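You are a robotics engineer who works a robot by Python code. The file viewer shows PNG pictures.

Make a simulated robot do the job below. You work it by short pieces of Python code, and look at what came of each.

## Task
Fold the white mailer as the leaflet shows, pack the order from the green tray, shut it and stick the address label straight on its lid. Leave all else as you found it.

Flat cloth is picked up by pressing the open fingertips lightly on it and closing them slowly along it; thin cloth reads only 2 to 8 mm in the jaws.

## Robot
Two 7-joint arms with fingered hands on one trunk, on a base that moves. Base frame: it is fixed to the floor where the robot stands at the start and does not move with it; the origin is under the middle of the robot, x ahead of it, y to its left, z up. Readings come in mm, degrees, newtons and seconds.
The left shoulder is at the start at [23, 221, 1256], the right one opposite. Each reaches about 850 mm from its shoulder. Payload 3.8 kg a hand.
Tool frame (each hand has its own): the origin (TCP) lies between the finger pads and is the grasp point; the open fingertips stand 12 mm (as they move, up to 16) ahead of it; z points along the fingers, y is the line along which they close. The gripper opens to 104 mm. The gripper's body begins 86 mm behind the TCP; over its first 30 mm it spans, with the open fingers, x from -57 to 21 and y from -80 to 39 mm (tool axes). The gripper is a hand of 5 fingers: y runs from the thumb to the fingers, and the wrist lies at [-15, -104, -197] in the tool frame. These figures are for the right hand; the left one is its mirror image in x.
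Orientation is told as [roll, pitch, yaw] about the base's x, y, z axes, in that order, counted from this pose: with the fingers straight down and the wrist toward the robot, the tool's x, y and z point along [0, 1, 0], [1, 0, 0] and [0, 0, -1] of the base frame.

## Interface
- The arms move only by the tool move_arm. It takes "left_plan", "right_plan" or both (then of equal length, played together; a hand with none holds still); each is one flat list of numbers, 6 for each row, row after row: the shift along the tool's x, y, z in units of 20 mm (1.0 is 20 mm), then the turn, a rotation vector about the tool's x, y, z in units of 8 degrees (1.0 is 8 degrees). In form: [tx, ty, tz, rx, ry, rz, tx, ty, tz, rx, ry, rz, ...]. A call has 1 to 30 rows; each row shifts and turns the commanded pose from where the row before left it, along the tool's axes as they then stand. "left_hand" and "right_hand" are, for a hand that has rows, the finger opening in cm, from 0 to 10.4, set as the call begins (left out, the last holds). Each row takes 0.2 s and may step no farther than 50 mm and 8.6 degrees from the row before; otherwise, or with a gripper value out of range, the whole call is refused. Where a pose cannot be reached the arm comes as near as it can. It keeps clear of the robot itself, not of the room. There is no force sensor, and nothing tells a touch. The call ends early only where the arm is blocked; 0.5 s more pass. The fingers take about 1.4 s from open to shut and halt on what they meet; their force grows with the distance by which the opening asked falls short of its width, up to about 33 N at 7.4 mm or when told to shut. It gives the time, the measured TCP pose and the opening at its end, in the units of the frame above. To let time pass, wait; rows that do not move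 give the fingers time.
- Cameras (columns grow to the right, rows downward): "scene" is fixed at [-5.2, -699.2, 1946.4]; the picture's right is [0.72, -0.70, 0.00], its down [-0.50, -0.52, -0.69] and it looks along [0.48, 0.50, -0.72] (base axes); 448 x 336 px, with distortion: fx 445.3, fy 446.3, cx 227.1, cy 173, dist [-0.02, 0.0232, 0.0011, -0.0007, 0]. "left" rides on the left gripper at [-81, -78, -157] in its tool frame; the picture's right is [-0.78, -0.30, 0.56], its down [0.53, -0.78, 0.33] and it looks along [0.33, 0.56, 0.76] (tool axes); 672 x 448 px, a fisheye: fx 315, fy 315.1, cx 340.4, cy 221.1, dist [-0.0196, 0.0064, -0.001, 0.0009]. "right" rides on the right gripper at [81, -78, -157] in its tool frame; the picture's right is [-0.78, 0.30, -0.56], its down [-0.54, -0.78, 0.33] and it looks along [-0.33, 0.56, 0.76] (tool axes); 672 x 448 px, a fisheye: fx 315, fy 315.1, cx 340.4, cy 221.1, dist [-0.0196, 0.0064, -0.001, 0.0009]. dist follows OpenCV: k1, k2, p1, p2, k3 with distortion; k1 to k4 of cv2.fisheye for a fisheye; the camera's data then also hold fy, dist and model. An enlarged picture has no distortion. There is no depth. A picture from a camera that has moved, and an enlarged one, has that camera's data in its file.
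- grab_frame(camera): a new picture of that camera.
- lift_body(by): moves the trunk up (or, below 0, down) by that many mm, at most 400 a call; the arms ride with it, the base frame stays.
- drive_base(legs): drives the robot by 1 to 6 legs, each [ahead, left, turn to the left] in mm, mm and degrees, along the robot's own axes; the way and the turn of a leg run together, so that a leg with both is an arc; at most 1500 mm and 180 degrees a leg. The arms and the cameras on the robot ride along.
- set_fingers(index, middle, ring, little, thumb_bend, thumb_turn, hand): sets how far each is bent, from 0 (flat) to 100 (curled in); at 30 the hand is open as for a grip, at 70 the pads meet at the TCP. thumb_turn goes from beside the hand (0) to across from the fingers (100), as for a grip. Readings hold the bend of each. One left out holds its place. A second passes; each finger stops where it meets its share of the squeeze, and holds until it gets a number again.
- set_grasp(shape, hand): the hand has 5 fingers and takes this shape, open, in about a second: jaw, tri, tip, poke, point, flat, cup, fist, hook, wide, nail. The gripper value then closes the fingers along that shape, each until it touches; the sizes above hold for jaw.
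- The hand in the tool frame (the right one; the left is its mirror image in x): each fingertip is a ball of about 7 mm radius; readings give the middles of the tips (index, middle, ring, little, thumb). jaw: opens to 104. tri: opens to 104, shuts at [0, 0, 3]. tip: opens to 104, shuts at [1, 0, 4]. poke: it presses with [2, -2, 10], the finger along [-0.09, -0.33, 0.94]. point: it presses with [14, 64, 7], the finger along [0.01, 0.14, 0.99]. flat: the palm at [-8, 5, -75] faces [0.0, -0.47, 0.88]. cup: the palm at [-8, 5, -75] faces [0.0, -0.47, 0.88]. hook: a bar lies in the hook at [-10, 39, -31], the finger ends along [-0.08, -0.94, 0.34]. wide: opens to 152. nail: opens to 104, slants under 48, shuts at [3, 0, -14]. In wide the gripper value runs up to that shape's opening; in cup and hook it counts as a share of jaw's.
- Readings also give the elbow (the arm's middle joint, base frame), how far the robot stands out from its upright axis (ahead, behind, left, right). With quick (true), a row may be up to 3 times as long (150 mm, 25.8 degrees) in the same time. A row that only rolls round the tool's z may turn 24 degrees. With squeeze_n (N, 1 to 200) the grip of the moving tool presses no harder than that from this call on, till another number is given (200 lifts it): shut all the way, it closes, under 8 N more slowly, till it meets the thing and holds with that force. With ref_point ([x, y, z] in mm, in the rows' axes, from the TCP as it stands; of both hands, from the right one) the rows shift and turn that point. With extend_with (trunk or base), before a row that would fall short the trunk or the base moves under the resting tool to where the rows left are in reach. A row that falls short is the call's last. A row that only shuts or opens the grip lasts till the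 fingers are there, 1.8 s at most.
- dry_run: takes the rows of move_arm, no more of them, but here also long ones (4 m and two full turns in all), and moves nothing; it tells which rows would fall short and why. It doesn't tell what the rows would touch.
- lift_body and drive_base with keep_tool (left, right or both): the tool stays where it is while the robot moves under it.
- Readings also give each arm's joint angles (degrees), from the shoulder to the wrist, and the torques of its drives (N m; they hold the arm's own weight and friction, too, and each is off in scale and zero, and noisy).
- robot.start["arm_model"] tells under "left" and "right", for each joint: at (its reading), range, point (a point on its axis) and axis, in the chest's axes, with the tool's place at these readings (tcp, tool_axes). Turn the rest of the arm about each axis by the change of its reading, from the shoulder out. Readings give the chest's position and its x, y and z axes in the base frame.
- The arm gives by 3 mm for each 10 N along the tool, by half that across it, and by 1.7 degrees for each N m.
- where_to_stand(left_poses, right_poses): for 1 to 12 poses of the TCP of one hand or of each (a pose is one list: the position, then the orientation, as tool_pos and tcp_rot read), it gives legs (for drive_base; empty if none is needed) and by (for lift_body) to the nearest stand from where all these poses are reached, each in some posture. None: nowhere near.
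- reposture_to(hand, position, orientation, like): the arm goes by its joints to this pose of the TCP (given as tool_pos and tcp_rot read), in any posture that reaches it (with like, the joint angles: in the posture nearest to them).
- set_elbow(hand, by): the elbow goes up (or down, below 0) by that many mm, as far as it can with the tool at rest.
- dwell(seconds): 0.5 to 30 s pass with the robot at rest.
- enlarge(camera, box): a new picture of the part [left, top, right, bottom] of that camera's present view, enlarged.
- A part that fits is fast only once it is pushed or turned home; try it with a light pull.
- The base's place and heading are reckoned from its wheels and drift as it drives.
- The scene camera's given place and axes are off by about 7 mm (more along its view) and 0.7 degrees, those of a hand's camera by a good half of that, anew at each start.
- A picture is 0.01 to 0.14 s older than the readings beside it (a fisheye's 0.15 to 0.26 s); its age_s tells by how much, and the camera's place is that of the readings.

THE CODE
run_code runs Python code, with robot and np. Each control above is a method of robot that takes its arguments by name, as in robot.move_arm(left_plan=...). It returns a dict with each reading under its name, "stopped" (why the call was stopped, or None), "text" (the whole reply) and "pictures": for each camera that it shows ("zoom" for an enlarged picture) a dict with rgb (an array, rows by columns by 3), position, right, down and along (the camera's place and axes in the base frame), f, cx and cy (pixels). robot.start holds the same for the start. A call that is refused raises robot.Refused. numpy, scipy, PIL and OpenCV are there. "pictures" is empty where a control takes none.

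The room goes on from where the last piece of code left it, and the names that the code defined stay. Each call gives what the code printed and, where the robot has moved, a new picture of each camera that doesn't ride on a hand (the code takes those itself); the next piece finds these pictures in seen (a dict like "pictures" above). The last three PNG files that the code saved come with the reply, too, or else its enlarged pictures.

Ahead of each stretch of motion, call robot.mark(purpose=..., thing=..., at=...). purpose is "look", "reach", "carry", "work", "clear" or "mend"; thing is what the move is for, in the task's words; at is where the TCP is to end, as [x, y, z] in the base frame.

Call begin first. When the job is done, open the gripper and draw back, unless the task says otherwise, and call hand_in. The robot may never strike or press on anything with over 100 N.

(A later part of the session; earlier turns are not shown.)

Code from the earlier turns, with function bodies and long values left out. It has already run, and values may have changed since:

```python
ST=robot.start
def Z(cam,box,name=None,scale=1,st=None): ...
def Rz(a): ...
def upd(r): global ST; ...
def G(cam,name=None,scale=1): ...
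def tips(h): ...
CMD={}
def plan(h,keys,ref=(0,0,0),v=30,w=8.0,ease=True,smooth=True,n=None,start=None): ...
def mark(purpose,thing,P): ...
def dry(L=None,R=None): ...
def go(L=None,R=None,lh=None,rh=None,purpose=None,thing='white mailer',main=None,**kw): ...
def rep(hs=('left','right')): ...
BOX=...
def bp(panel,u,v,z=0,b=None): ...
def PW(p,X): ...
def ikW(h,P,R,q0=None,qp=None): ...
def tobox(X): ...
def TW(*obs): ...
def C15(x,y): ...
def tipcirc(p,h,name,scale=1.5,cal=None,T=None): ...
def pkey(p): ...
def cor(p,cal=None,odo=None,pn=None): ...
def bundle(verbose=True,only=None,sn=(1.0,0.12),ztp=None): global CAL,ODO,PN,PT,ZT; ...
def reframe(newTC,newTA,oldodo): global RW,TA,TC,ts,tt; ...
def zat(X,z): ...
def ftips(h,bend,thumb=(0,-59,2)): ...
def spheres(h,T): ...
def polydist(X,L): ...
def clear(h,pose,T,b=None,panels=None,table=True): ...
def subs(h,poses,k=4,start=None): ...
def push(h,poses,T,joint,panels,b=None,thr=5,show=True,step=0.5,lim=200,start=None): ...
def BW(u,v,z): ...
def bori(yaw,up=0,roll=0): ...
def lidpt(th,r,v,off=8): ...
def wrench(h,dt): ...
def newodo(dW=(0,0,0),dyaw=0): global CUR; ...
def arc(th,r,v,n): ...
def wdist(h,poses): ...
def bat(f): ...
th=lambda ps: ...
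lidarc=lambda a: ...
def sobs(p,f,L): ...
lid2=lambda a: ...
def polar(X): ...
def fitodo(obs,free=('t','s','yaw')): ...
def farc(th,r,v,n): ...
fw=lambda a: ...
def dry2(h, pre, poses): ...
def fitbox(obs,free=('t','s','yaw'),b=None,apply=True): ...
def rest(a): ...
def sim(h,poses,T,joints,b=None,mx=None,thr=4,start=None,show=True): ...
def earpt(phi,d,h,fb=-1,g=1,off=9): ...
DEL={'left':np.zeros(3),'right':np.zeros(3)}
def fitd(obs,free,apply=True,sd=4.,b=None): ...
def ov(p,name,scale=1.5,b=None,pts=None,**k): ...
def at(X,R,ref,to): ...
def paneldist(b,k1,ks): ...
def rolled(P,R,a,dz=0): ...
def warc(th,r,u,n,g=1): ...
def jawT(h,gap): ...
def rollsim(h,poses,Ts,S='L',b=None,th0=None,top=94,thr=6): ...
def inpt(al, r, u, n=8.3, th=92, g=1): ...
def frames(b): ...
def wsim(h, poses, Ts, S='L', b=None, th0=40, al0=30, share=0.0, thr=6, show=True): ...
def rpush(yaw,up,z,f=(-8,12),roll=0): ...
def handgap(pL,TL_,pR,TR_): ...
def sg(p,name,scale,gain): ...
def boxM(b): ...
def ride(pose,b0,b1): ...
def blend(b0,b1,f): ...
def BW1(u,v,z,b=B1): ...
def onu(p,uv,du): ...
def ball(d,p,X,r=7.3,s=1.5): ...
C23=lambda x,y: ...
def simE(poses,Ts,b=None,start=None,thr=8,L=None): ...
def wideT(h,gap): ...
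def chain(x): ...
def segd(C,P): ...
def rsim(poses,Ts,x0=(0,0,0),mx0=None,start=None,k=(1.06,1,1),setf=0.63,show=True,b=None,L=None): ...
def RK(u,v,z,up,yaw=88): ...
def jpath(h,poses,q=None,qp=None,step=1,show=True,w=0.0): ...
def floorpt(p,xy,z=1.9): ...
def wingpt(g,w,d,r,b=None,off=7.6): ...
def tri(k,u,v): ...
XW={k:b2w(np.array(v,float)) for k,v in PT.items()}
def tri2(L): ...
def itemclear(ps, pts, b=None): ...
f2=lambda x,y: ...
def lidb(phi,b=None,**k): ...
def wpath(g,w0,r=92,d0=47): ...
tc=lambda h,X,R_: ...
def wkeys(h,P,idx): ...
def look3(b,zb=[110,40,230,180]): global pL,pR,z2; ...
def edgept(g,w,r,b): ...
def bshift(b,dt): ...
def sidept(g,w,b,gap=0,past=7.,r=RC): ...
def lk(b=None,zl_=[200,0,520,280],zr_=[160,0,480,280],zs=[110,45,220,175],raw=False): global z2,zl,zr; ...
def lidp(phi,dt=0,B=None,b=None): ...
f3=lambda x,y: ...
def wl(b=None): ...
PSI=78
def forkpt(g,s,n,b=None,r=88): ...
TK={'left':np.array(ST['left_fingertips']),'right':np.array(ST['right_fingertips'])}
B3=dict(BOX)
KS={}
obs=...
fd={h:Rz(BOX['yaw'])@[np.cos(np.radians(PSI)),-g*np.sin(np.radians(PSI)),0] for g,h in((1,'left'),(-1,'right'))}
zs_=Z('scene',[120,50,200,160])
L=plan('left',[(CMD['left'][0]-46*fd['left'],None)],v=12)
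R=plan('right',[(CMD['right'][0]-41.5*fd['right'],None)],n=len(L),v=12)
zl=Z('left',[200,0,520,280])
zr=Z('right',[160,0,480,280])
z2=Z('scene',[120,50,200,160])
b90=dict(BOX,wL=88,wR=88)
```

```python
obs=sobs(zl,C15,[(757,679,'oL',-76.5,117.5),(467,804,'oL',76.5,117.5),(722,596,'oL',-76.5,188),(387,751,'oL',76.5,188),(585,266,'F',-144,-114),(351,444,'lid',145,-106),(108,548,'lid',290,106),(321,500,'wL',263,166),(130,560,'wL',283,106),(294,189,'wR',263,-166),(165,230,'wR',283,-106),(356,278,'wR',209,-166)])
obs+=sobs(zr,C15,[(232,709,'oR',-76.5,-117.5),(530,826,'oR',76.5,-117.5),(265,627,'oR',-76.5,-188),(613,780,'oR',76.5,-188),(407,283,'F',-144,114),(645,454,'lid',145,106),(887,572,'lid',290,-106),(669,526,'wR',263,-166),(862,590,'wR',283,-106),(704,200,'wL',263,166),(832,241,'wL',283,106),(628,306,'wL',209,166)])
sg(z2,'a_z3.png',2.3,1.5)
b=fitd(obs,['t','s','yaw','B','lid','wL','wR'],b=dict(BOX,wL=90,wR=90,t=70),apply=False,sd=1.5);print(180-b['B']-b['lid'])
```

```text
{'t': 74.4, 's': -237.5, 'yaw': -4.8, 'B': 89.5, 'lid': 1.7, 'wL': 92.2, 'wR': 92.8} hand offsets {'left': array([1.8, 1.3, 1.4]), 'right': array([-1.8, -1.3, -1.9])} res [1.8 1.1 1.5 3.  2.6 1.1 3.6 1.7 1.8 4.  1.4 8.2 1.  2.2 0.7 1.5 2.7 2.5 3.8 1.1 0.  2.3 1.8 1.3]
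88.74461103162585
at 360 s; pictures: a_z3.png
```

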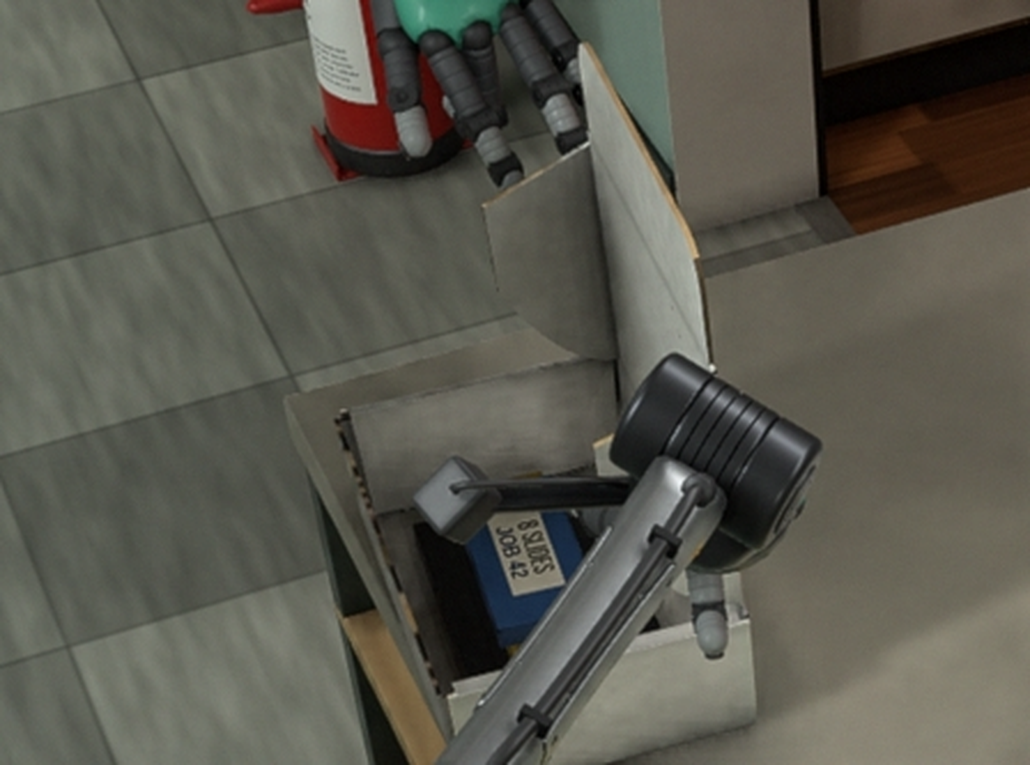

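```python
obs+=sobs(z2,C23,[(483,205,'wL',263,166),(589,141,'wL',283,106),(342,410,'F',-144,114),(755,723,'oR',76.5,-117.5),(449,696,'oR',-76.5,-188),(750,620,'oR',76.5,-188),(594,445,'wR',263,-166),(615,360,'lid',145,106)])
b=fitd(obs,['t','s','yaw','F','B','lid','wL','wR'],b=dict(BOX,wL=90,wR=90,t=70));print(180-b['B']-b['lid']);wl();rep()
ov(zl,'a_l.png',1.5,gain=1.4);ov(z2,'a_z3.png',2.3,gain=1.5)
```

```text
{'t': 72.3, 's': -239.8, 'yaw': -4.8, 'F': 86.0, 'B': 90.0, 'lid': 1.1, 'wL': 92.5, 'wR': 92.6} hand offsets {'left': array([-0.4, -0.9,  1.6]), 'right': array([-4. , -3.6, -1.9])} res [1.6 1.2 1.4 3.  2.8 0.6 4.  2.4 2.2 4.4 1.1 7.7 0.8 2.3 0.6 1.3 2.6 2.2 3.8 1.2 0.1 2.5 1.7 1.6 0.5 1.1 2.8 1.  1.3 0.6 0.3 2.5]
88.9166087891449
left 0 r,d,off [ 95.7  31.1 -31.4] box [ 40.6 135.2 165.9]
left 1 r,d,off [  95.7   37.2 -130.8] box [ 30.3 233.6 165.6]
right 0 r,d,off [ 93.7  39.7 -21.6] box [  32.4 -125.   163.7]
right 1 r,d,off [  93.    39.4 -122.6] box [  28.2 -225.3  162.9]
t 359.9 stopped None chest [191.6, 443.8, 1259.7]
left W [113.7 -19.7 147.8] [  0.1  -0.1 -83.2] err [-0.5  0.6  0. ] [-0.1 -0.1 -0.2] gap 44.4 bend [6.0, 80.0, 1.0, 0.0, 34.0, 18.0]
   q [47.9, 43.6, -28.9, 78.2, 87.9, -92.2, -65.8] tq [14.91, 4.59, 6.46, 2.92, 0.64, 0.54, 0.03]
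   tipsW [[124.3, -107.6, 164.3], [122.2, -8.6, 164.0], [158.3, -112.0, 172.5], [177.7, -88.5, 184.3], [79.5, -80.2, 195.1]]
right W [  78.6 -450.5  148.3] [ 0.2  0.  73.1] err [-0.1  0.3 -0.9] [0.1 0.2 0.1] gap 41.1 bend [5.0, 80.0, 0.0, 0.0, 34.0, 18.0]
   q [58.4, 56.6, -57.4, 100.7, 94.8, -66.2, -38.0] tq [13.78, 2.65, 6.71, 2.75, 0.44, 0.44, 0.12]
   tipsW [[98.3, -363.4, 165.6], [85.7, -463.1, 164.9], [138.6, -366.5, 172.7], [152.7, -394.2, 184.1], [56.9, -384.3, 195.2]]
at 360 s; pictures: a_l.png, a_z3.png
```

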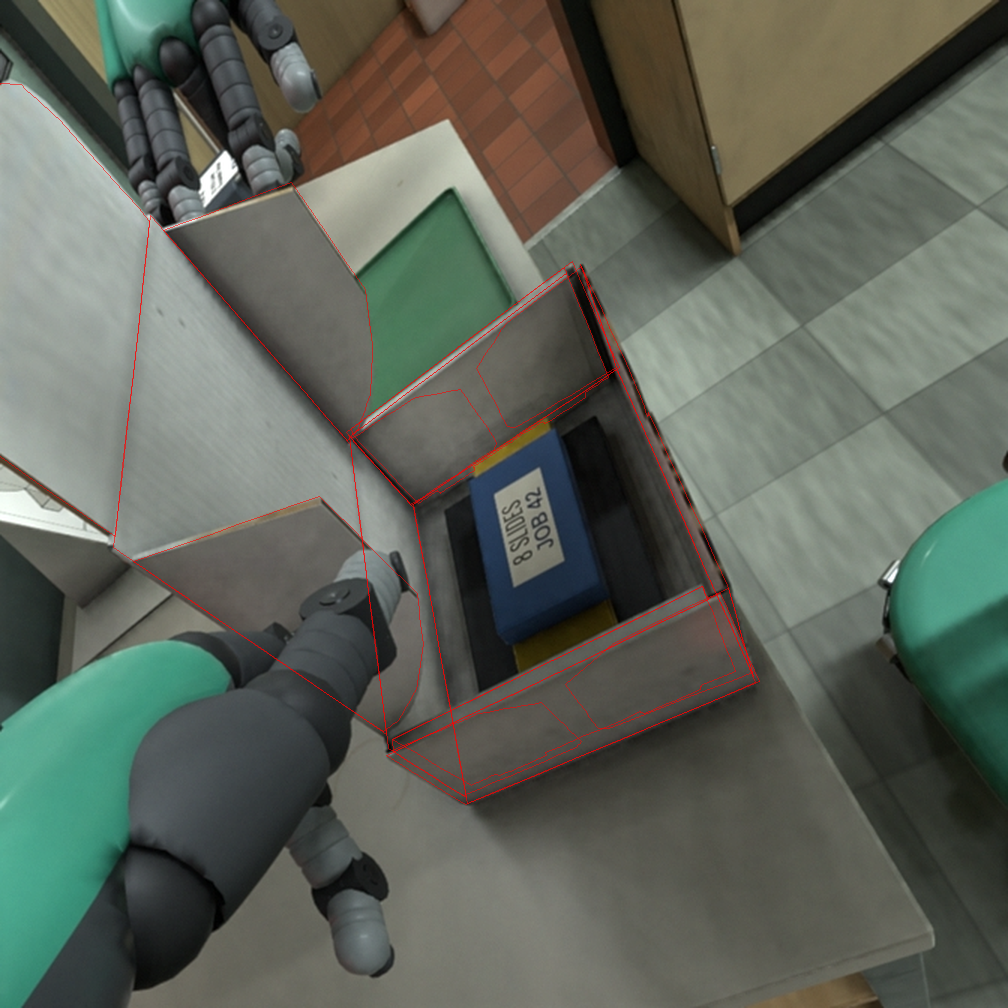

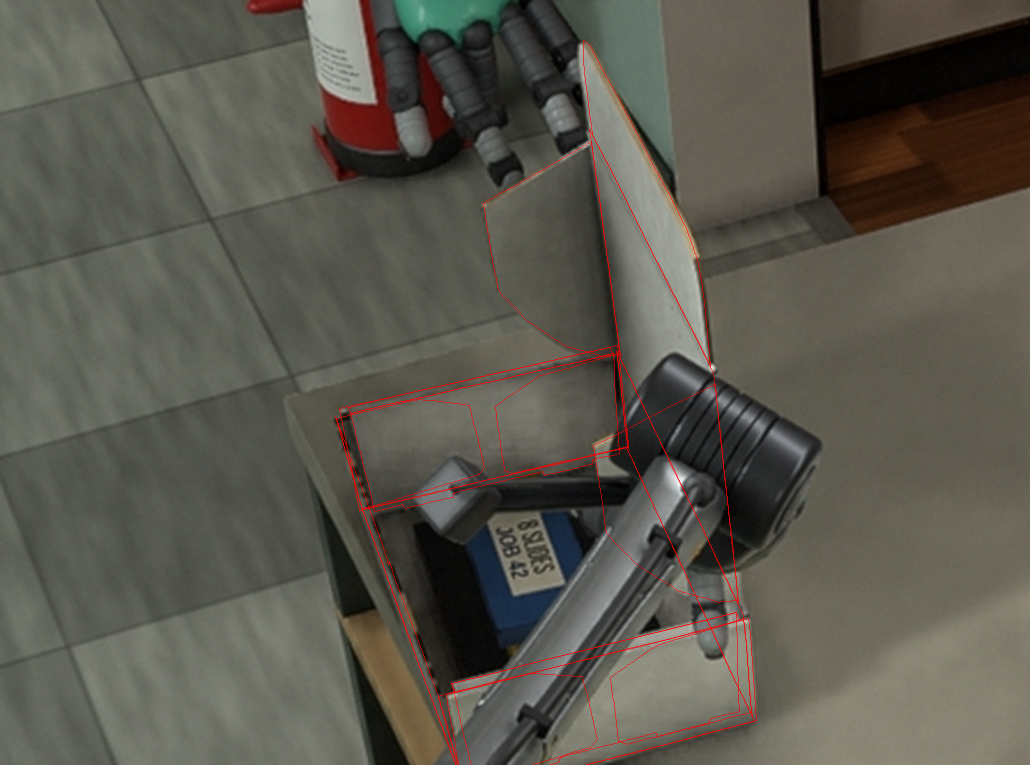

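```python
mark('clear','white mailer lid wings',CMD['right'][0])
upd(robot.set_grasp(shape='jaw',hand='right'));upd(robot.set_grasp(shape='jaw',hand='left'))
print(ST['left_fingertips'],ST['right_fingertips'],ST['left_bend'],ST['right_bend']);print({k:np.round(v).tolist() for k,v in XW.items()})
TJ={'left':jawT('left',104),'right':jawT('right',104)};print(TJ['right'])
```

```text
[[-6.4, 58.5, 2.4], [11.3, 51.2, 6.0], [27.6, 63.6, -1.0], [45.7, 61.1, -22.0], [-6.9, -52.7, 4.0]] [[5.6, 58.6, 3.0], [-10.9, 58.8, 3.7], [-28.7, 60.2, 0.4], [-44.2, 58.0, -19.5], [-1.0, -59.9, 2.0]] [30.0, 36.0, 27.0, 23.0, 32.0, 93.0] [31.0, 30.0, 29.0, 29.0, 30.0, 97.0]
{'prints lab1': [275.0, -522.0, 20.0], 'prints lab2': [274.0, -613.0, 20.0], 'prints lab3': [223.0, -613.0, 19.0], 'prints lab4': [224.0, -522.0, 19.0], 'prints c1': [300.0, -493.0, 18.0], 'prints c2': [299.0, -642.0, 19.0], 'prints c4': [199.0, -493.0, 18.0], 'neg1': [169.0, -487.0, 14.0], 'neg2': [170.0, -647.0, 14.0], 'neg3': [120.0, -647.0, 14.0], 'neg4': [121.0, -487.0, 13.0], 'sl1': [87.0, -534.0, 16.0], 'sl2': [113.0, -641.0, 15.0], 'sl3': [61.0, -653.0, 15.0], 'sl4': [35.0, -546.0, 15.0], 'blank': [167.0, -424.0, 1.0], 'leaf': [338.0, -469.0, 5.0], 'lidwing': [381.0, -414.0, 2.0], 'L1': [276.0, -865.0, 76.0], 'L2': [275.0, -941.0, 76.0], 'L3': [162.0, -941.0, 75.0], 'L4': [162.0, -865.0, 75.0], 'leafTR': [490.0, -890.0, 266.0], 'spot': [189.0, -783.0, -0.0], 'spot2': [59.0, -770.0, -0.0], 'tabc': [-3.0, -802.0, -0.0], 'fa1': [374.0, -772.0, 66.0], 'fa2': [373.0, -807.0, 67.0], 'fa3': [348.0, -807.0, 22.0], 'fa4': [347.0, -772.0, 23.0], 'stand': [531.0, -890.0, 3.0], 'wRf': [42.0, -369.0, 2.0], 'eFR1': [20.0, -276.0, 1.0], 'eBR': [250.0, -377.0, 2.0], 'sLf': [216.0, -41.0, 2.0], 'sLb': [288.0, -73.0, 2.0], 'sRf': [129.0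, -243.0, 2.0], 'sRb': [200.0, -275.0, 2.0], 'wLf': [246.0, 102.0, 5.0], 'eFL1': [165.0, 58.0, 3.0], 'wLb': [372.0, 49.0, 5.0], 'cFL': [183.0, -24.0, 2.0], 'tabFL': [0.0, -1.0, -0.0], 'tabBL': [546.0, 2.0, -0.0], 'sLf2': [101.0, 18.0, 2.0], 'sLb2': [175.0, -8.0, 2.0], 'sRf2': [28.0, -189.0, 2.0], 'wLf2': [123.0, 167.0, 4.0], 'wLb2': [251.0, 123.0, 2.0], 'lwL2': [397.0, -29.0, 1.0], 'eBL2': [278.0, 33.0, 2.0], 'eFR2': [-77.0, -230.0, -3.0]}
[[  6.   59.    3. ]
 [-11.   59.    4. ]
 [-28.   59.    0. ]
 [-43.5  57.  -19. ]
 [  0.  -60.    2.5]]
at 362 s; pictures: scene
```

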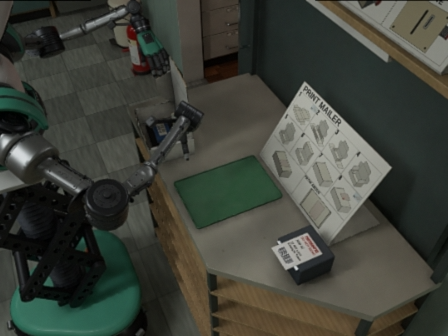

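```python
B4=dict(BOX);TH=np.array([0,-60,2.5]);ML=np.array([11.,59,4])
def lb(phi,th,B=None,b=None):
    b=dict(b or B4);b['B']=B if B is not None else b['B'];b['lid']=180-b['B']-phi;b['tuck']=th;return b
def tuckpt(phi,th,d,v=45,B=None,b=None,off=8.): return bp('tuck',290+d,v,-off/0.994,b=lb(phi,th,B,b))
RPIN=bori(-88,-30);PIN=BW(-3,115.8,79.3)
psL=(PIN-RPIN@ML,RPIN);print('L',ikW('left',*psL)[:3],wdist('left',[psL]))
for phi in (89,40,20,0): print(phi,{k:v for k,v in clear('left',psL,TJ['left'],lb(phi,0)).items() if v[0]<10})
path=[(89,0,44,90,-15),(75,3,44,93,-15),(60,5,45,94,-17),(40,6,46,94,-20),(20,7,46,94,-25),(3,9,47,94,-32),(2,25,47,94,-35),(4,45,47,93,-35),(9,60,47,92,-35),(17,74,47,91,-35),(25,86,46,90,-32),(29,95,46,89,-30),(29,100,46,89,-27),(22,100,46,89,-25)]
for phi,th,d,B,up in path:
    Rr=bori(10,up);X=tuckpt(phi,th,d,B=B);ps=(X-Rr@TH,Rr);q,e1,e2,el=ikW('right',*ps)
    print((phi,th),tobox(X).round(),q.round().astype(int).tolist(),round(e1),int(wdist('right',[ps])[0]),{k:v[:2] for k,v in clear('right',ps,TJ['right'],lb(phi,th,B)).items() if v[0]<12 and k[0]!='e'},handgap(psL,TJ['left'],ps,TJ['right']))
```

```text
L (array([ 32.7,  35.5, -21.2,  63.9, 107.4, -91.5, -93.8]), np.float64(2.5579538487363607e-13), np.float64(4.093545042757075e-14)) [557]
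89 {'eFL': (5.7, 'index', [-148, 172, -2]), 'oL': (-2.8, 'middle', [-3, 193, 1]), 'pL': (-0.7, 'middle', [-3, 188, -7]), 'iL': (2.6, 'middle', [-3, 185, 5])}
40 {'wL': (3.5, 'middle', [207, 148, -12]), 'eFL': (5.7, 'index', [-148, 172, -2]), 'oL': (-2.8, 'middle', [-3, 193, 1]), 'pL': (-0.7, 'middle', [-3, 188, -7]), 'iL': (2.6, 'middle', [-3, 185, 5])}
20 {'lid': (6.8, 'ring', [205, 120, 6]), 'wL': (2.4, 'middle', [218, 123, -10]), 'eFL': (5.7, 'index', [-148, 172, -2]), 'oL': (-2.8, 'middle', [-3, 193, 1]), 'pL': (-0.7, 'middle', [-3, 188, -7]), 'iL': (2.6, 'middle', [-3, 185, 5])}
0 {'lid': (3.5, 'middle', [220, 114, -8]), 'wL': (5.3, 'middle', [220, 96, -9]), 'eFL': (5.7, 'index', [-148, 172, -2]), 'oL': (-2.8, 'middle', [-3, 193, 1]), 'pL': (-0.7, 'middle', [-3, 188, -7]), 'iL': (2.6, 'middle', [-3, 185, 5])}
(89, 0) [ 79.  45. 259.] [68, -1, -52, 78, 13, -84, 48] 0 519 {'tuck': (-6.5, 'thumb')} (166, 'ring', 'thumb')
(75, 3) [ 28.  45. 255.] [62, 0, -52, 91, 9, -92, 50] 0 479 {'tuck': (-0.3, 'thumb')} (149, 'middle', 'thumb')
(60, 5) [-21.  45. 237.] [55, 1, -54, 102, 1, -97, 52] 0 438 {'tuck': (-0.3, 'thumb')} (133, 'middle', 'thumb')
(40, 6) [-74.  45. 196.] [43, 1, -59, 112, -12, -98, 53] 0 398 {'tuck': (-0.3, 'thumb')} (121, 'middle', 'thumb')
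(20, 7) [-108.   45.  139.] [30, 4, -64, 116, -27, -92, 55] 0 382 {'tuck': (-0.3, 'thumb')} (79, 'middle', 'index')
(3, 9) [-122.   45.   82.] [22, 8, -70, 113, -42, -82, 64] 0 392 {'tuck': (-0.3, 'thumb')} (57, 'middle', 'index')
(2, 25) [-120.   45.   65.] [21, 9, -72, 111, -46, -80, 68] 0 400 {'tuck': (-0.3, 'thumb')} (54, 'middle', 'index')
(4, 45) [-113.   45.   57.] [21, 10, -71, 110, -46, -78, 69] 0 407 {'tuck': (-0.3, 'thumb')} (49, 'middle', 'index')
(9, 60) [-106.   45.   63.] [22, 9, -70, 110, -45, -78, 68] 0 407 {'tuck': (-0.3, 'thumb')} (50, 'middle', 'index')
(17, 74) [-97.  45.  79.] [22, 8, -68, 110, -43, -78, 65] 0 403 {'F': (10.2, 'thumb'), 'tuck': (-0.3, 'thumb')} (56, 'middle', 'index')
(25, 86) [-85.  45.  96.] [24, 6, -65, 111, -38, -79, 60] 0 402 {'tuck': (-0.3, 'thumb')} (63, 'middle', 'index')
(29, 95) [-76.  45. 103.] [25, 5, -63, 110, -34, -80, 58] 0 405 {'tuck': (-0.3, 'thumb')} (67, 'middle', 'index')
(29, 100) [-73.  45. 101.] [27, 5, -61, 109, -30, -81, 57] 0 411 {'tuck': (-0.3, 'thumb')} (65, 'middle', 'index')
(22, 100) [-75.  45.  82.] [26, 5, -61, 107, -30, -80, 57] 0 418 {'F': (2.9, 'thumb'), 'tuck': (-0.3, 'thumb')} (54, 'ring', 'index')
at 362 s; pictures: none, as the robot has not moved
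```

```python
keysR=[(BW(10,-275,200),bori(62,-4)),(BW(70,-200,262),bori(35,-10)),(BW(102,-100,290),bori(20,-14)),(BW(102,5,284),bori(11,-15)),(BW(94,45,262),bori(10,-15))]
R=plan('right',[(p-DEL['right'],r_) for p,r_ in keysR],ref=TH,v=32,w=7.5)
keysL=[(BW(12,160,115),bori(-84,-18)),(BW(-1,128,96),RPIN),(BW(-3,117,88),RPIN)]
L=plan('left',[(p-DEL['left'],r_) for p,r_ in keysL],ref=ML,v=16,w=6)
for h,P_ in (('left',L),('right',R)): print(len(P_),[min((v[0],k,v[1]) for k,v in clear(h,(p+DEL[h],R_),TJ[h]).items()) for p,R_ in P_],wdist(h,P_))
r=dry(L,R)
```

```text
8 [(49.9, 'wL', 'middle'), (49.8, 'wL', 'index'), (49.9, 'wL', 'middle'), (48.3, 'wL', 'middle'), (37.0, 'oL', 'middle'), (24.0, 'oL', 'middle'), (11.6, 'oL', 'middle'), (5.7, 'oL', 'middle')] [520 523 529 538 546 553 557 555]
16 [(44.4, 'wR', 'middle'), (48.7, 'wR', 'index'), (52.1, 'lid', 'index'), (52.2, 'lid', 'index'), (57.6, 'tuck', 'index'), (70.1, 'tuck', 'index'), (86.1, 'tuck', 'thumb'), (62.8, 'tuck', 'thumb'), (43.3, 'tuck', 'thumb'), (28.1, 'tuck', 'thumb'), (23.6, 'tuck', 'thumb'), (24.0, 'tuck', 'thumb'), (23.1, 'tuck', 'thumb'), (20.8, 'tuck', 'thumb'), (13.0, 'tuck', 'thumb'), (6.8, 'tuck', 'thumb')] [436 427 419 420 427 437 445 454 465 475 484 495 508 522 532 536]
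dry 16 rows: every row is in reach
left fingertips at the last pose, as now bent (base frame): [[696.0, 447.0, 937.0], [711.0, 439.0, 937.0], [728.0, 434.0, 941.0], [746.0, 440.0, 956.0], [740.0, 540.0, 879.0]]
right fingertips at the last pose, as now bent (base frame): [[888.0, 313.0, 1144.0], [885.0, 297.0, 1143.0], [881.0, 280.0, 1146.0], [870.0, 267.0, 1166.0], [775.0, 335.0, 1114.0]]
at 362 s; pictures: scene
```

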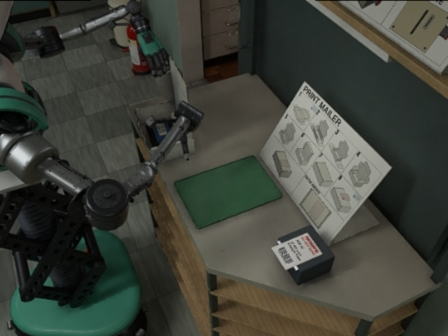

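```python
go(L,R,purpose='reach',thing='white mailer tuck flap',main='right')
rep();print(ST['left_fingertips'],ST['right_fingertips']);print(tobox(tips('left')+DEL['left']),tobox(tips('right')[4]+DEL['right']))
zl=Z('left',[200,0,560,330]);ov(zl,'a_l.png',1.5,gain=1.4,pts=tips('left')[:4]+DEL['left']);pR=G('right');ov(pR,'a_r.png',1.5,gain=1.3,pts=tips('right')+DEL['right'])
z2=Z('scene',[120,50,200,160]);ov(z2,'a_z3.png',2.3,gain=1.5,pts=np.r_[tips('left')+DEL['left'],tips('right')+DEL['right']])
```

```text
t 366.1 stopped None chest [191.7, 442.7, 1259.0]
left W [ 70.4 -68.5  61.8] [  0.3 -30.1 -92.8] err [-0.5  0.7  1.5] [-0.1 -0.3  0.2] gap 101.6 bend [30.0, 30.0, 30.0, 31.0, 30.0, 97.0]
   q [32.6, 36.8, -21.1, 65.5, 108.6, -91.4, -92.8] tq [12.9, 5.54, 5.1, 3.63, 1.05, 0.2, -0.01]
   tipsW [[62.7, -119.8, 88.3], [78.9, -121.4, 87.6], [96.4, -121.2, 91.4], [112.1, -110.2, 107.0], [72.5, -16.8, 29.3]]
right W [ 230.2 -193.   280. ] [ -0.  -15.1   5.3] err [-0.   1.1 -1.9] [ 0.  -0.1  0.1] gap 101.8 bend [30.0, 30.0, 29.0, 29.0, 30.0, 97.0]
   q [82.9, 4.2, -70.1, 72.4, 30.2, -77.0, 58.9] tq [17.34, -0.73, 5.79, 2.89, -0.82, 0.4, 0.1]
   tipsW [[286.8, -182.1, 292.4], [288.7, -198.5, 291.8], [290.9, -216.1, 295.3], [285.3, -231.1, 313.3], [173.2, -199.3, 262.5]]
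[[-5.3, 57.9, 2.9], [11.0, 58.3, 4.0], [28.5, 59.3, 0.3], [43.7, 57.0, -19.0], [-0.4, -61.1, 2.2]] [[5.6, 58.6, 3.0], [-10.9, 58.8, 3.7], [-28.7, 60.2, 0.4], [-43.1, 58.2, -18.8], [-1.0, -59.9, 2.0]]
[[-19.8 117.9  89.9]
 [ -3.5 117.7  89.3]
 [ 13.9 119.3  93. ]
 [ 28.6 131.5 108.7]
 [-18.5 221.4  30.9]] [ 93.5  44.7 260.5]
at 366 s; pictures: scene, a_l.png, a_r.png, a_z3.png
```

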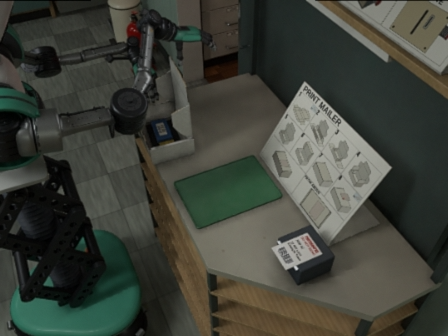

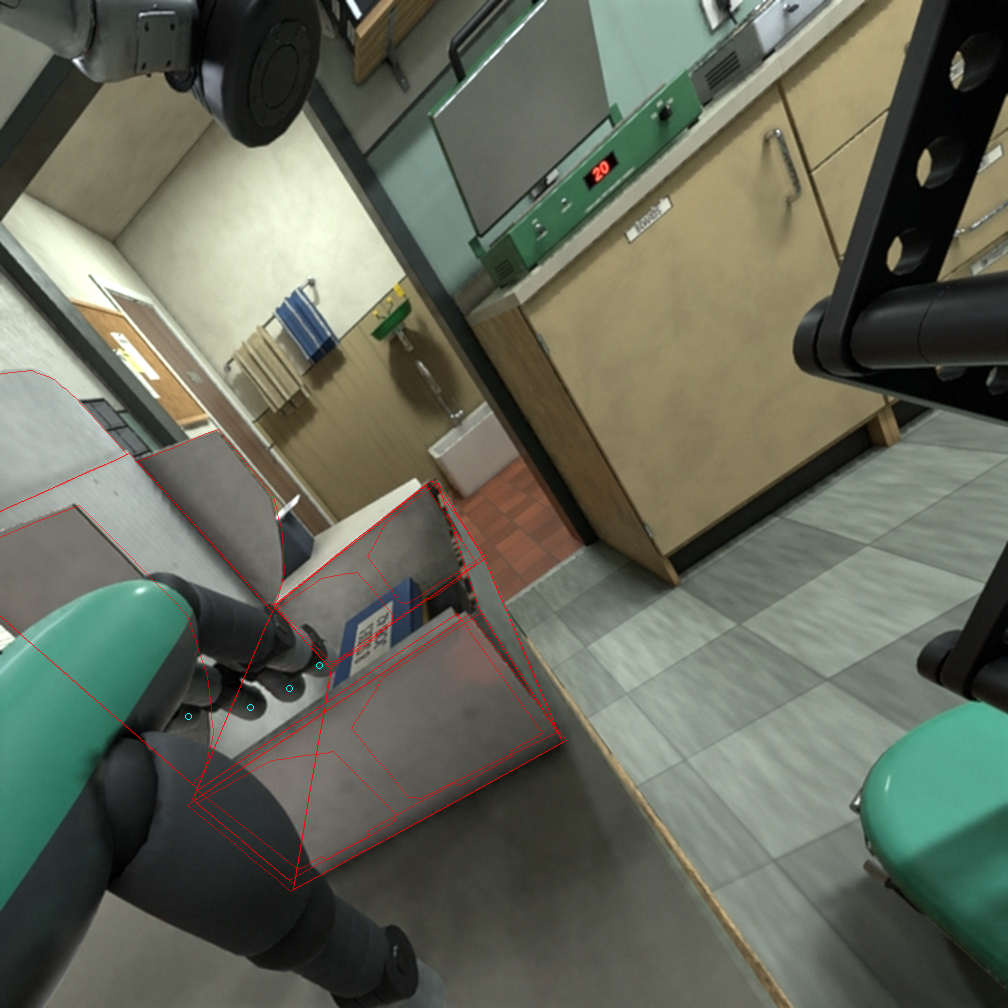

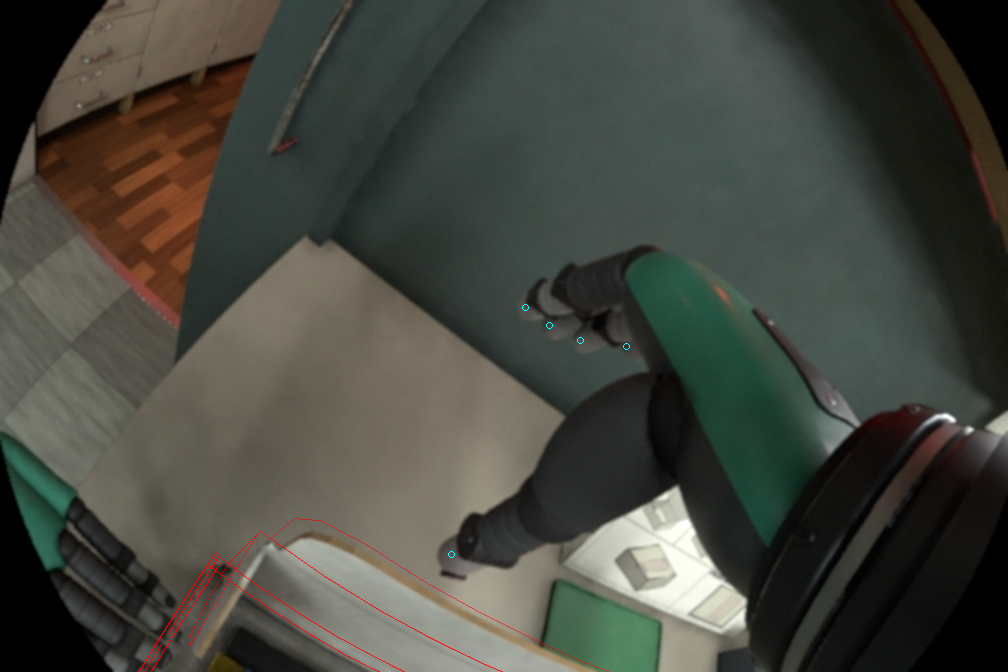

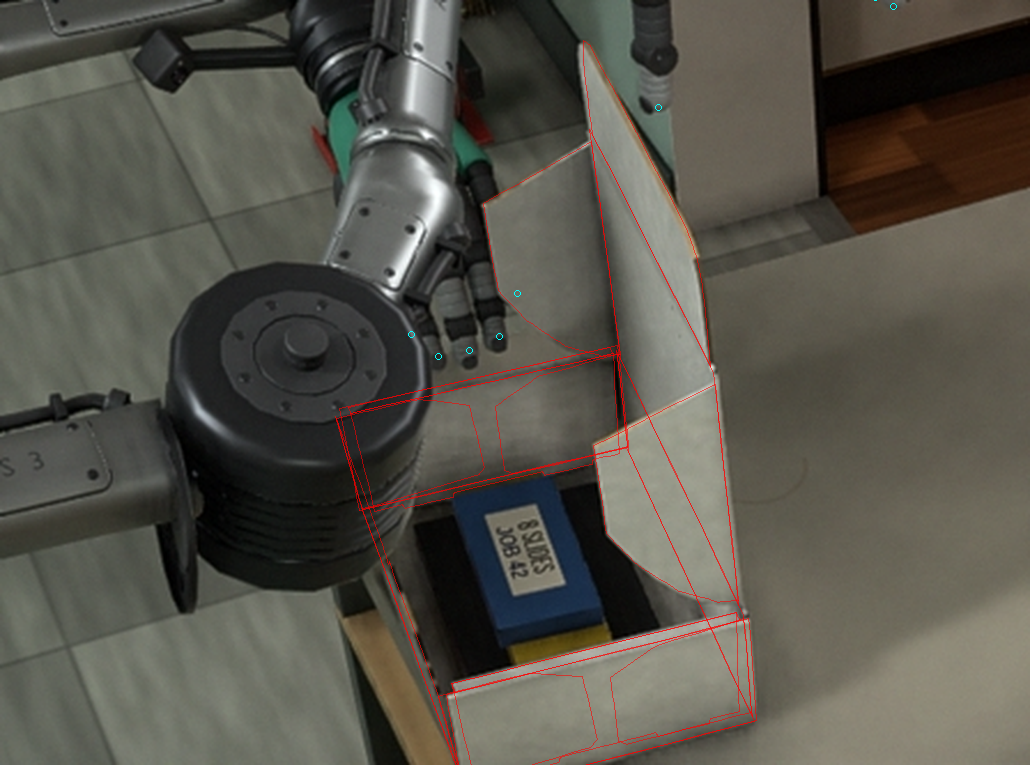

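```python
zr=Z('right',[80,300,400,448]);sg(zr,'a_r.png',1.5,1.4)
for d in ([0,0,0],[2,0,0],[-4,-3.6,-1.9]):
    print(d,[np.round(PW(zr,bp(k,u,v)-np.array(d))[0]*1.5) for k,u,v in (('lid',290,106),('wL',263,166),('oL',76.5,188),('tuck',354,80))])
```

```text
[0, 0, 0] [array([510., 361.]), array([288., 651.]), array([414., 407.]), array([680., 366.])]
[2, 0, 0] [array([505., 368.]), array([279., 664.]), array([410., 412.]), array([676., 376.])]
[-4, -3.6, -1.9] [array([510., 339.]), array([289., 622.]), array([414., 393.]), array([679., 339.])]
at 366 s; pictures: a_r.png
```

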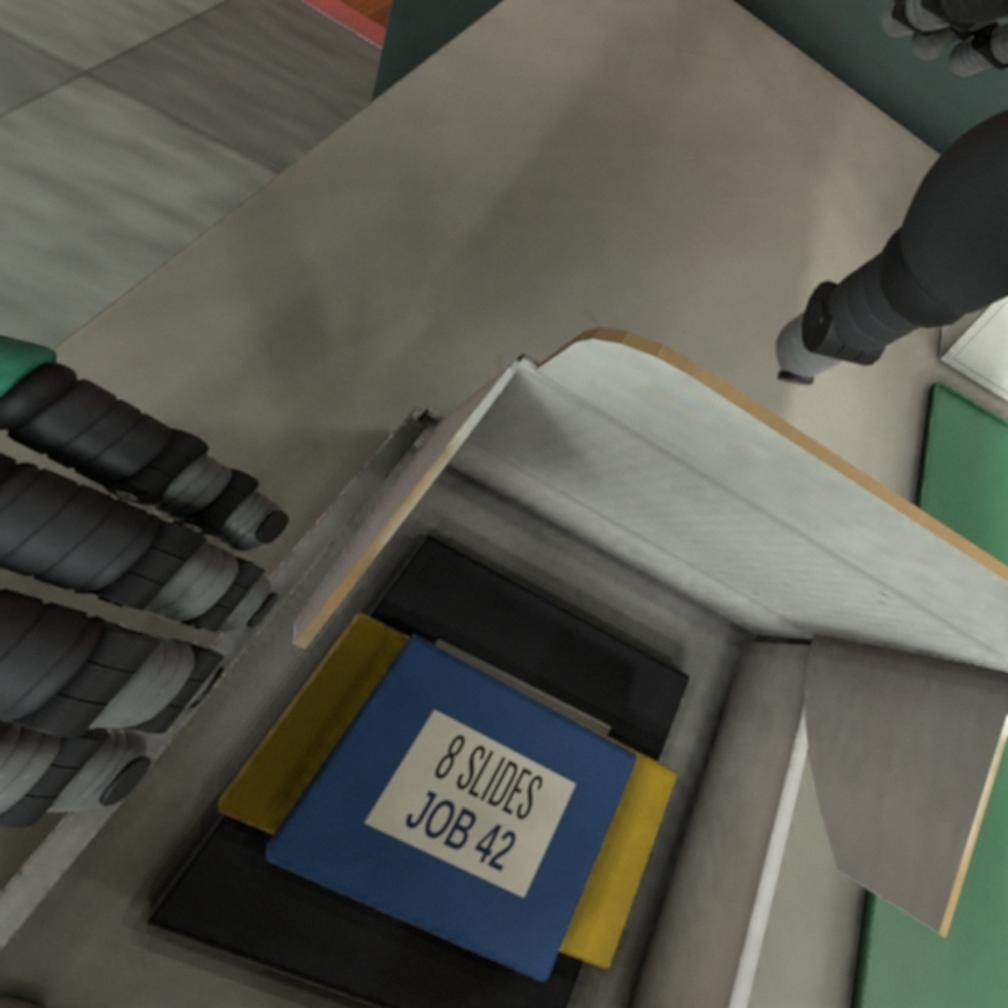

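```python
DEL['right']=np.array([-1.,1,-1])
L=plan('left',[(BW(-3,115.8,79)-DEL['left'],None),(BW(-3,116.8,69.5)-DEL['left'],None)],ref=ML,v=6,ease=False)
tq0=np.array(ST['left_joint torques'])
go(L,purpose='work',thing='white mailer (hold it down)');rep(('left',));print(ST['left_fingertips'],tobox(tips('left')+DEL['left']),np.array(ST['left_joint torques'])-tq0)
zl=Z('left',[200,100,480,330]);ov(zl,'a_l.png',1.5,gain=1.4,pts=tips('left')[:4]+DEL['left']);zr=Z('right',[80,300,400,448]);ov(zr,'a_r.png',1.5,gain=1.4)
```

```text
t 367.3 stopped None chest [191.0, 444.6, 1258.7]
left W [ 71.6 -64.5  46.5] [  0.8 -31.3 -93.1] err [0.7 4.9 4.7] [-1.3 -0.6  0.1] gap 104.0 bend [30.0, 28.0, 30.0, 31.0, 30.0, 97.0]
   q [33.1, 35.3, -21.2, 61.2, 108.5, -92.1, -96.4] tq [9.07, 3.63, 1.67, 2.64, -0.61, 0.54, -0.06]
   tipsW [[63.4, -115.5, 74.6], [80.0, -120.7, 76.3], [97.4, -116.6, 77.4], [112.9, -105.3, 92.9], [74.0, -13.5, 12.9]]
[[-5.5, 58.5, 2.6], [11.3, 63.0, 3.6], [28.5, 59.3, 0.3], [43.7, 57.0, -19.0], [-0.4, -61.1, 2.2]] [[-19.5 122.2  76.2]
 [ -2.5 118.5  77.9]
 [ 14.5 124.   79. ]
 [ 29.  136.5  94.5]
 [-17.4 224.8  14.5]] [-3.8 -1.9 -3.4 -1.  -1.7  0.3 -0. ]
at 367 s; pictures: scene, a_l.png, a_r.png
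```

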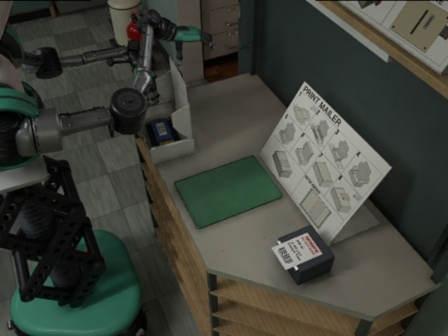

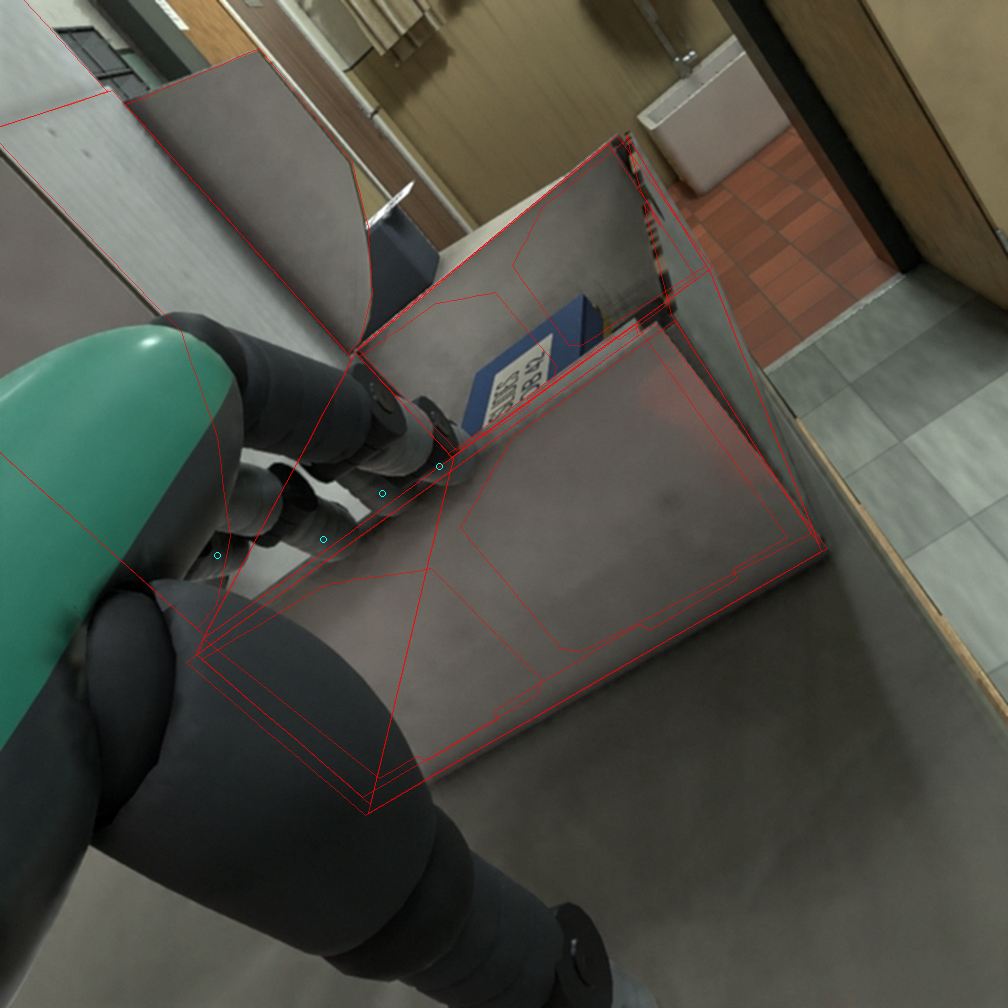

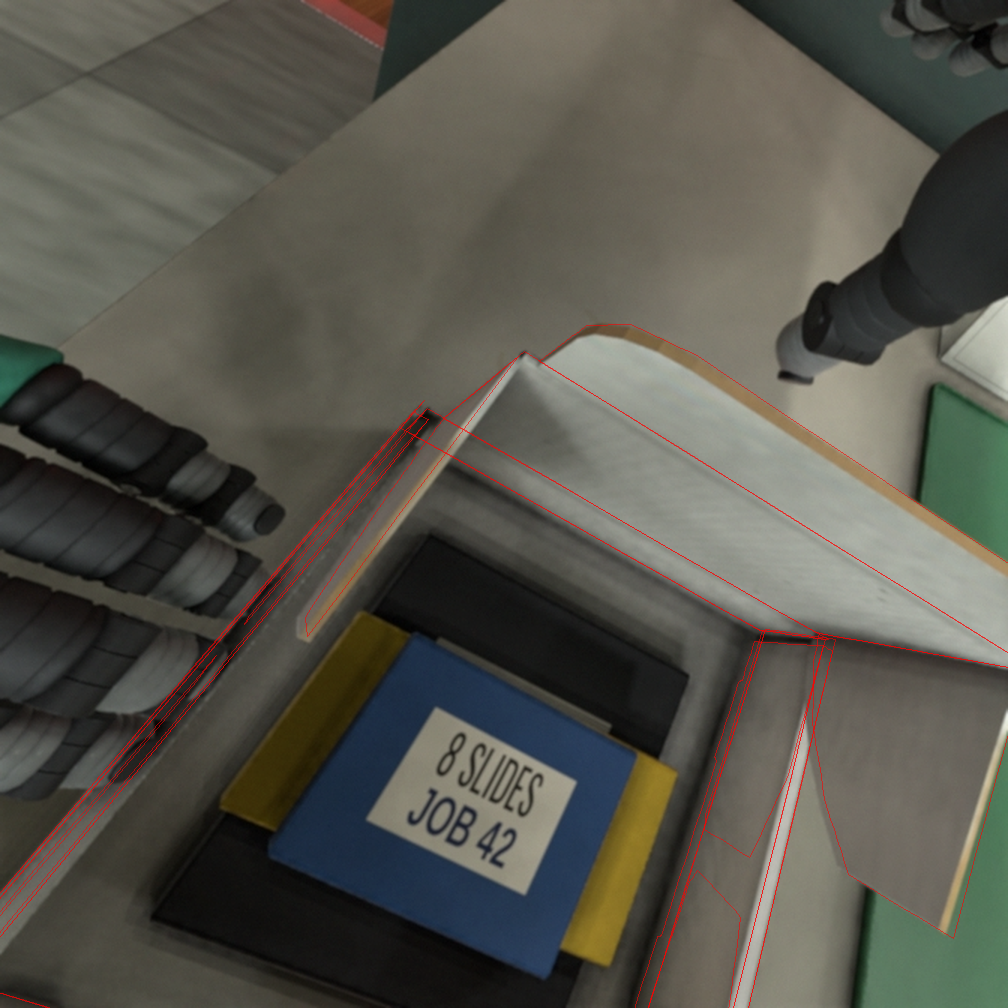

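```python
VT=60
def rkeys(path,b=None): return [(tuckpt(phi,th,d,VT,B,b)-DEL['right'],bori(10,up)) for phi,th,d,B,up in path]
k=[(BW(84,54,259)-DEL['right'],bori(10,-15))]+rkeys([(80,2,44,92,-15),(70,4,44,93,-16),(60,5,45,94,-17),(50,6,45,94,-18),(40,6,46,94,-20)])
R=plan('right',k,ref=TH,v=15)
L=[(CMD['left'][0]+Rz(BOX['yaw'])@[0,-1,-2.],CMD['left'][1])]
go(L,R,purpose='work',thing='white mailer lid',main='right');rep();print(tobox(tips('left')+DEL['left']),tobox(tips('right')[4]+DEL['right']))
b1=lb(40,6,94)
def lk2(b=None,raw=False):
    global zl,zr,z2
    zl=Z('left',[230,20,510,300]);zr=Z('right',[120,200,420,448]);z2=Z('scene',[115,70,205,170])
    for p,nm,sc,h in ((zl,'a_l.png',1.5,'left'),(zr,'a_r.png',1.5,'right'),(z2,'a_z3.png',2.3,None)):
        if raw: sg(p,nm,sc,1.45)
        else: ov(p,nm,sc,b=b,gain=1.45,pts=[tips('right')[4]+DEL['right']],only=['base','F','B','lid','tuck','wL','wR','oL','oR'])
lk2(b1)
```

```text
t 371.1 stopped None chest [188.5, 442.8, 1258.3]
left W [ 70.3 -68.2  48.8] [  0.8 -32.  -93.3] err [-0.5  2.2  9. ] [-2.  -0.6 -0.1] gap 101.4 bend [31.0, 30.0, 30.0, 31.0, 30.0, 97.0]
   q [33.2, 35.0, -21.0, 61.1, 108.9, -92.4, -96.5] tq [6.48, 4.36, 0.12, 0.94, -2.4, 1.02, -0.04]
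   tipsW [[62.0, -118.9, 77.6], [78.0, -121.7, 77.3], [95.9, -120.0, 80.3], [111.5, -108.6, 95.7], [72.8, -17.7, 14.6]]
right W [  59.5 -170.9  219.5] [ -0.1 -19.8   5.4] err [-0.1 -0.7 -0.4] [-0.1  0.2  0.2] gap 96.9 bend [30.0, 30.0, 29.0, 29.0, 33.0, 97.0]
   q [74.5, 9.9, -81.9, 108.6, 17.1, -96.6, 82.1] tq [13.42, -1.76, 6.33, 2.09, -0.88, 0.04, 0.06]
   tipsW [[114.9, -160.0, 236.5], [116.9, -176.4, 236.0], [118.8, -194.1, 239.6], [111.8, -209.2, 257.0], [3.1, -175.5, 198.9]]
[[-20.6 118.8  79.2]
 [ -4.4 117.3  79. ]
 [ 13.3 120.5  81.9]
 [ 27.9 133.1  97.3]
 [-18.2 220.5  16.2]] [-75.4  59.3 197.9]
at 372 s; pictures: scene, a_l.png, a_r.png, a_z3.png
```

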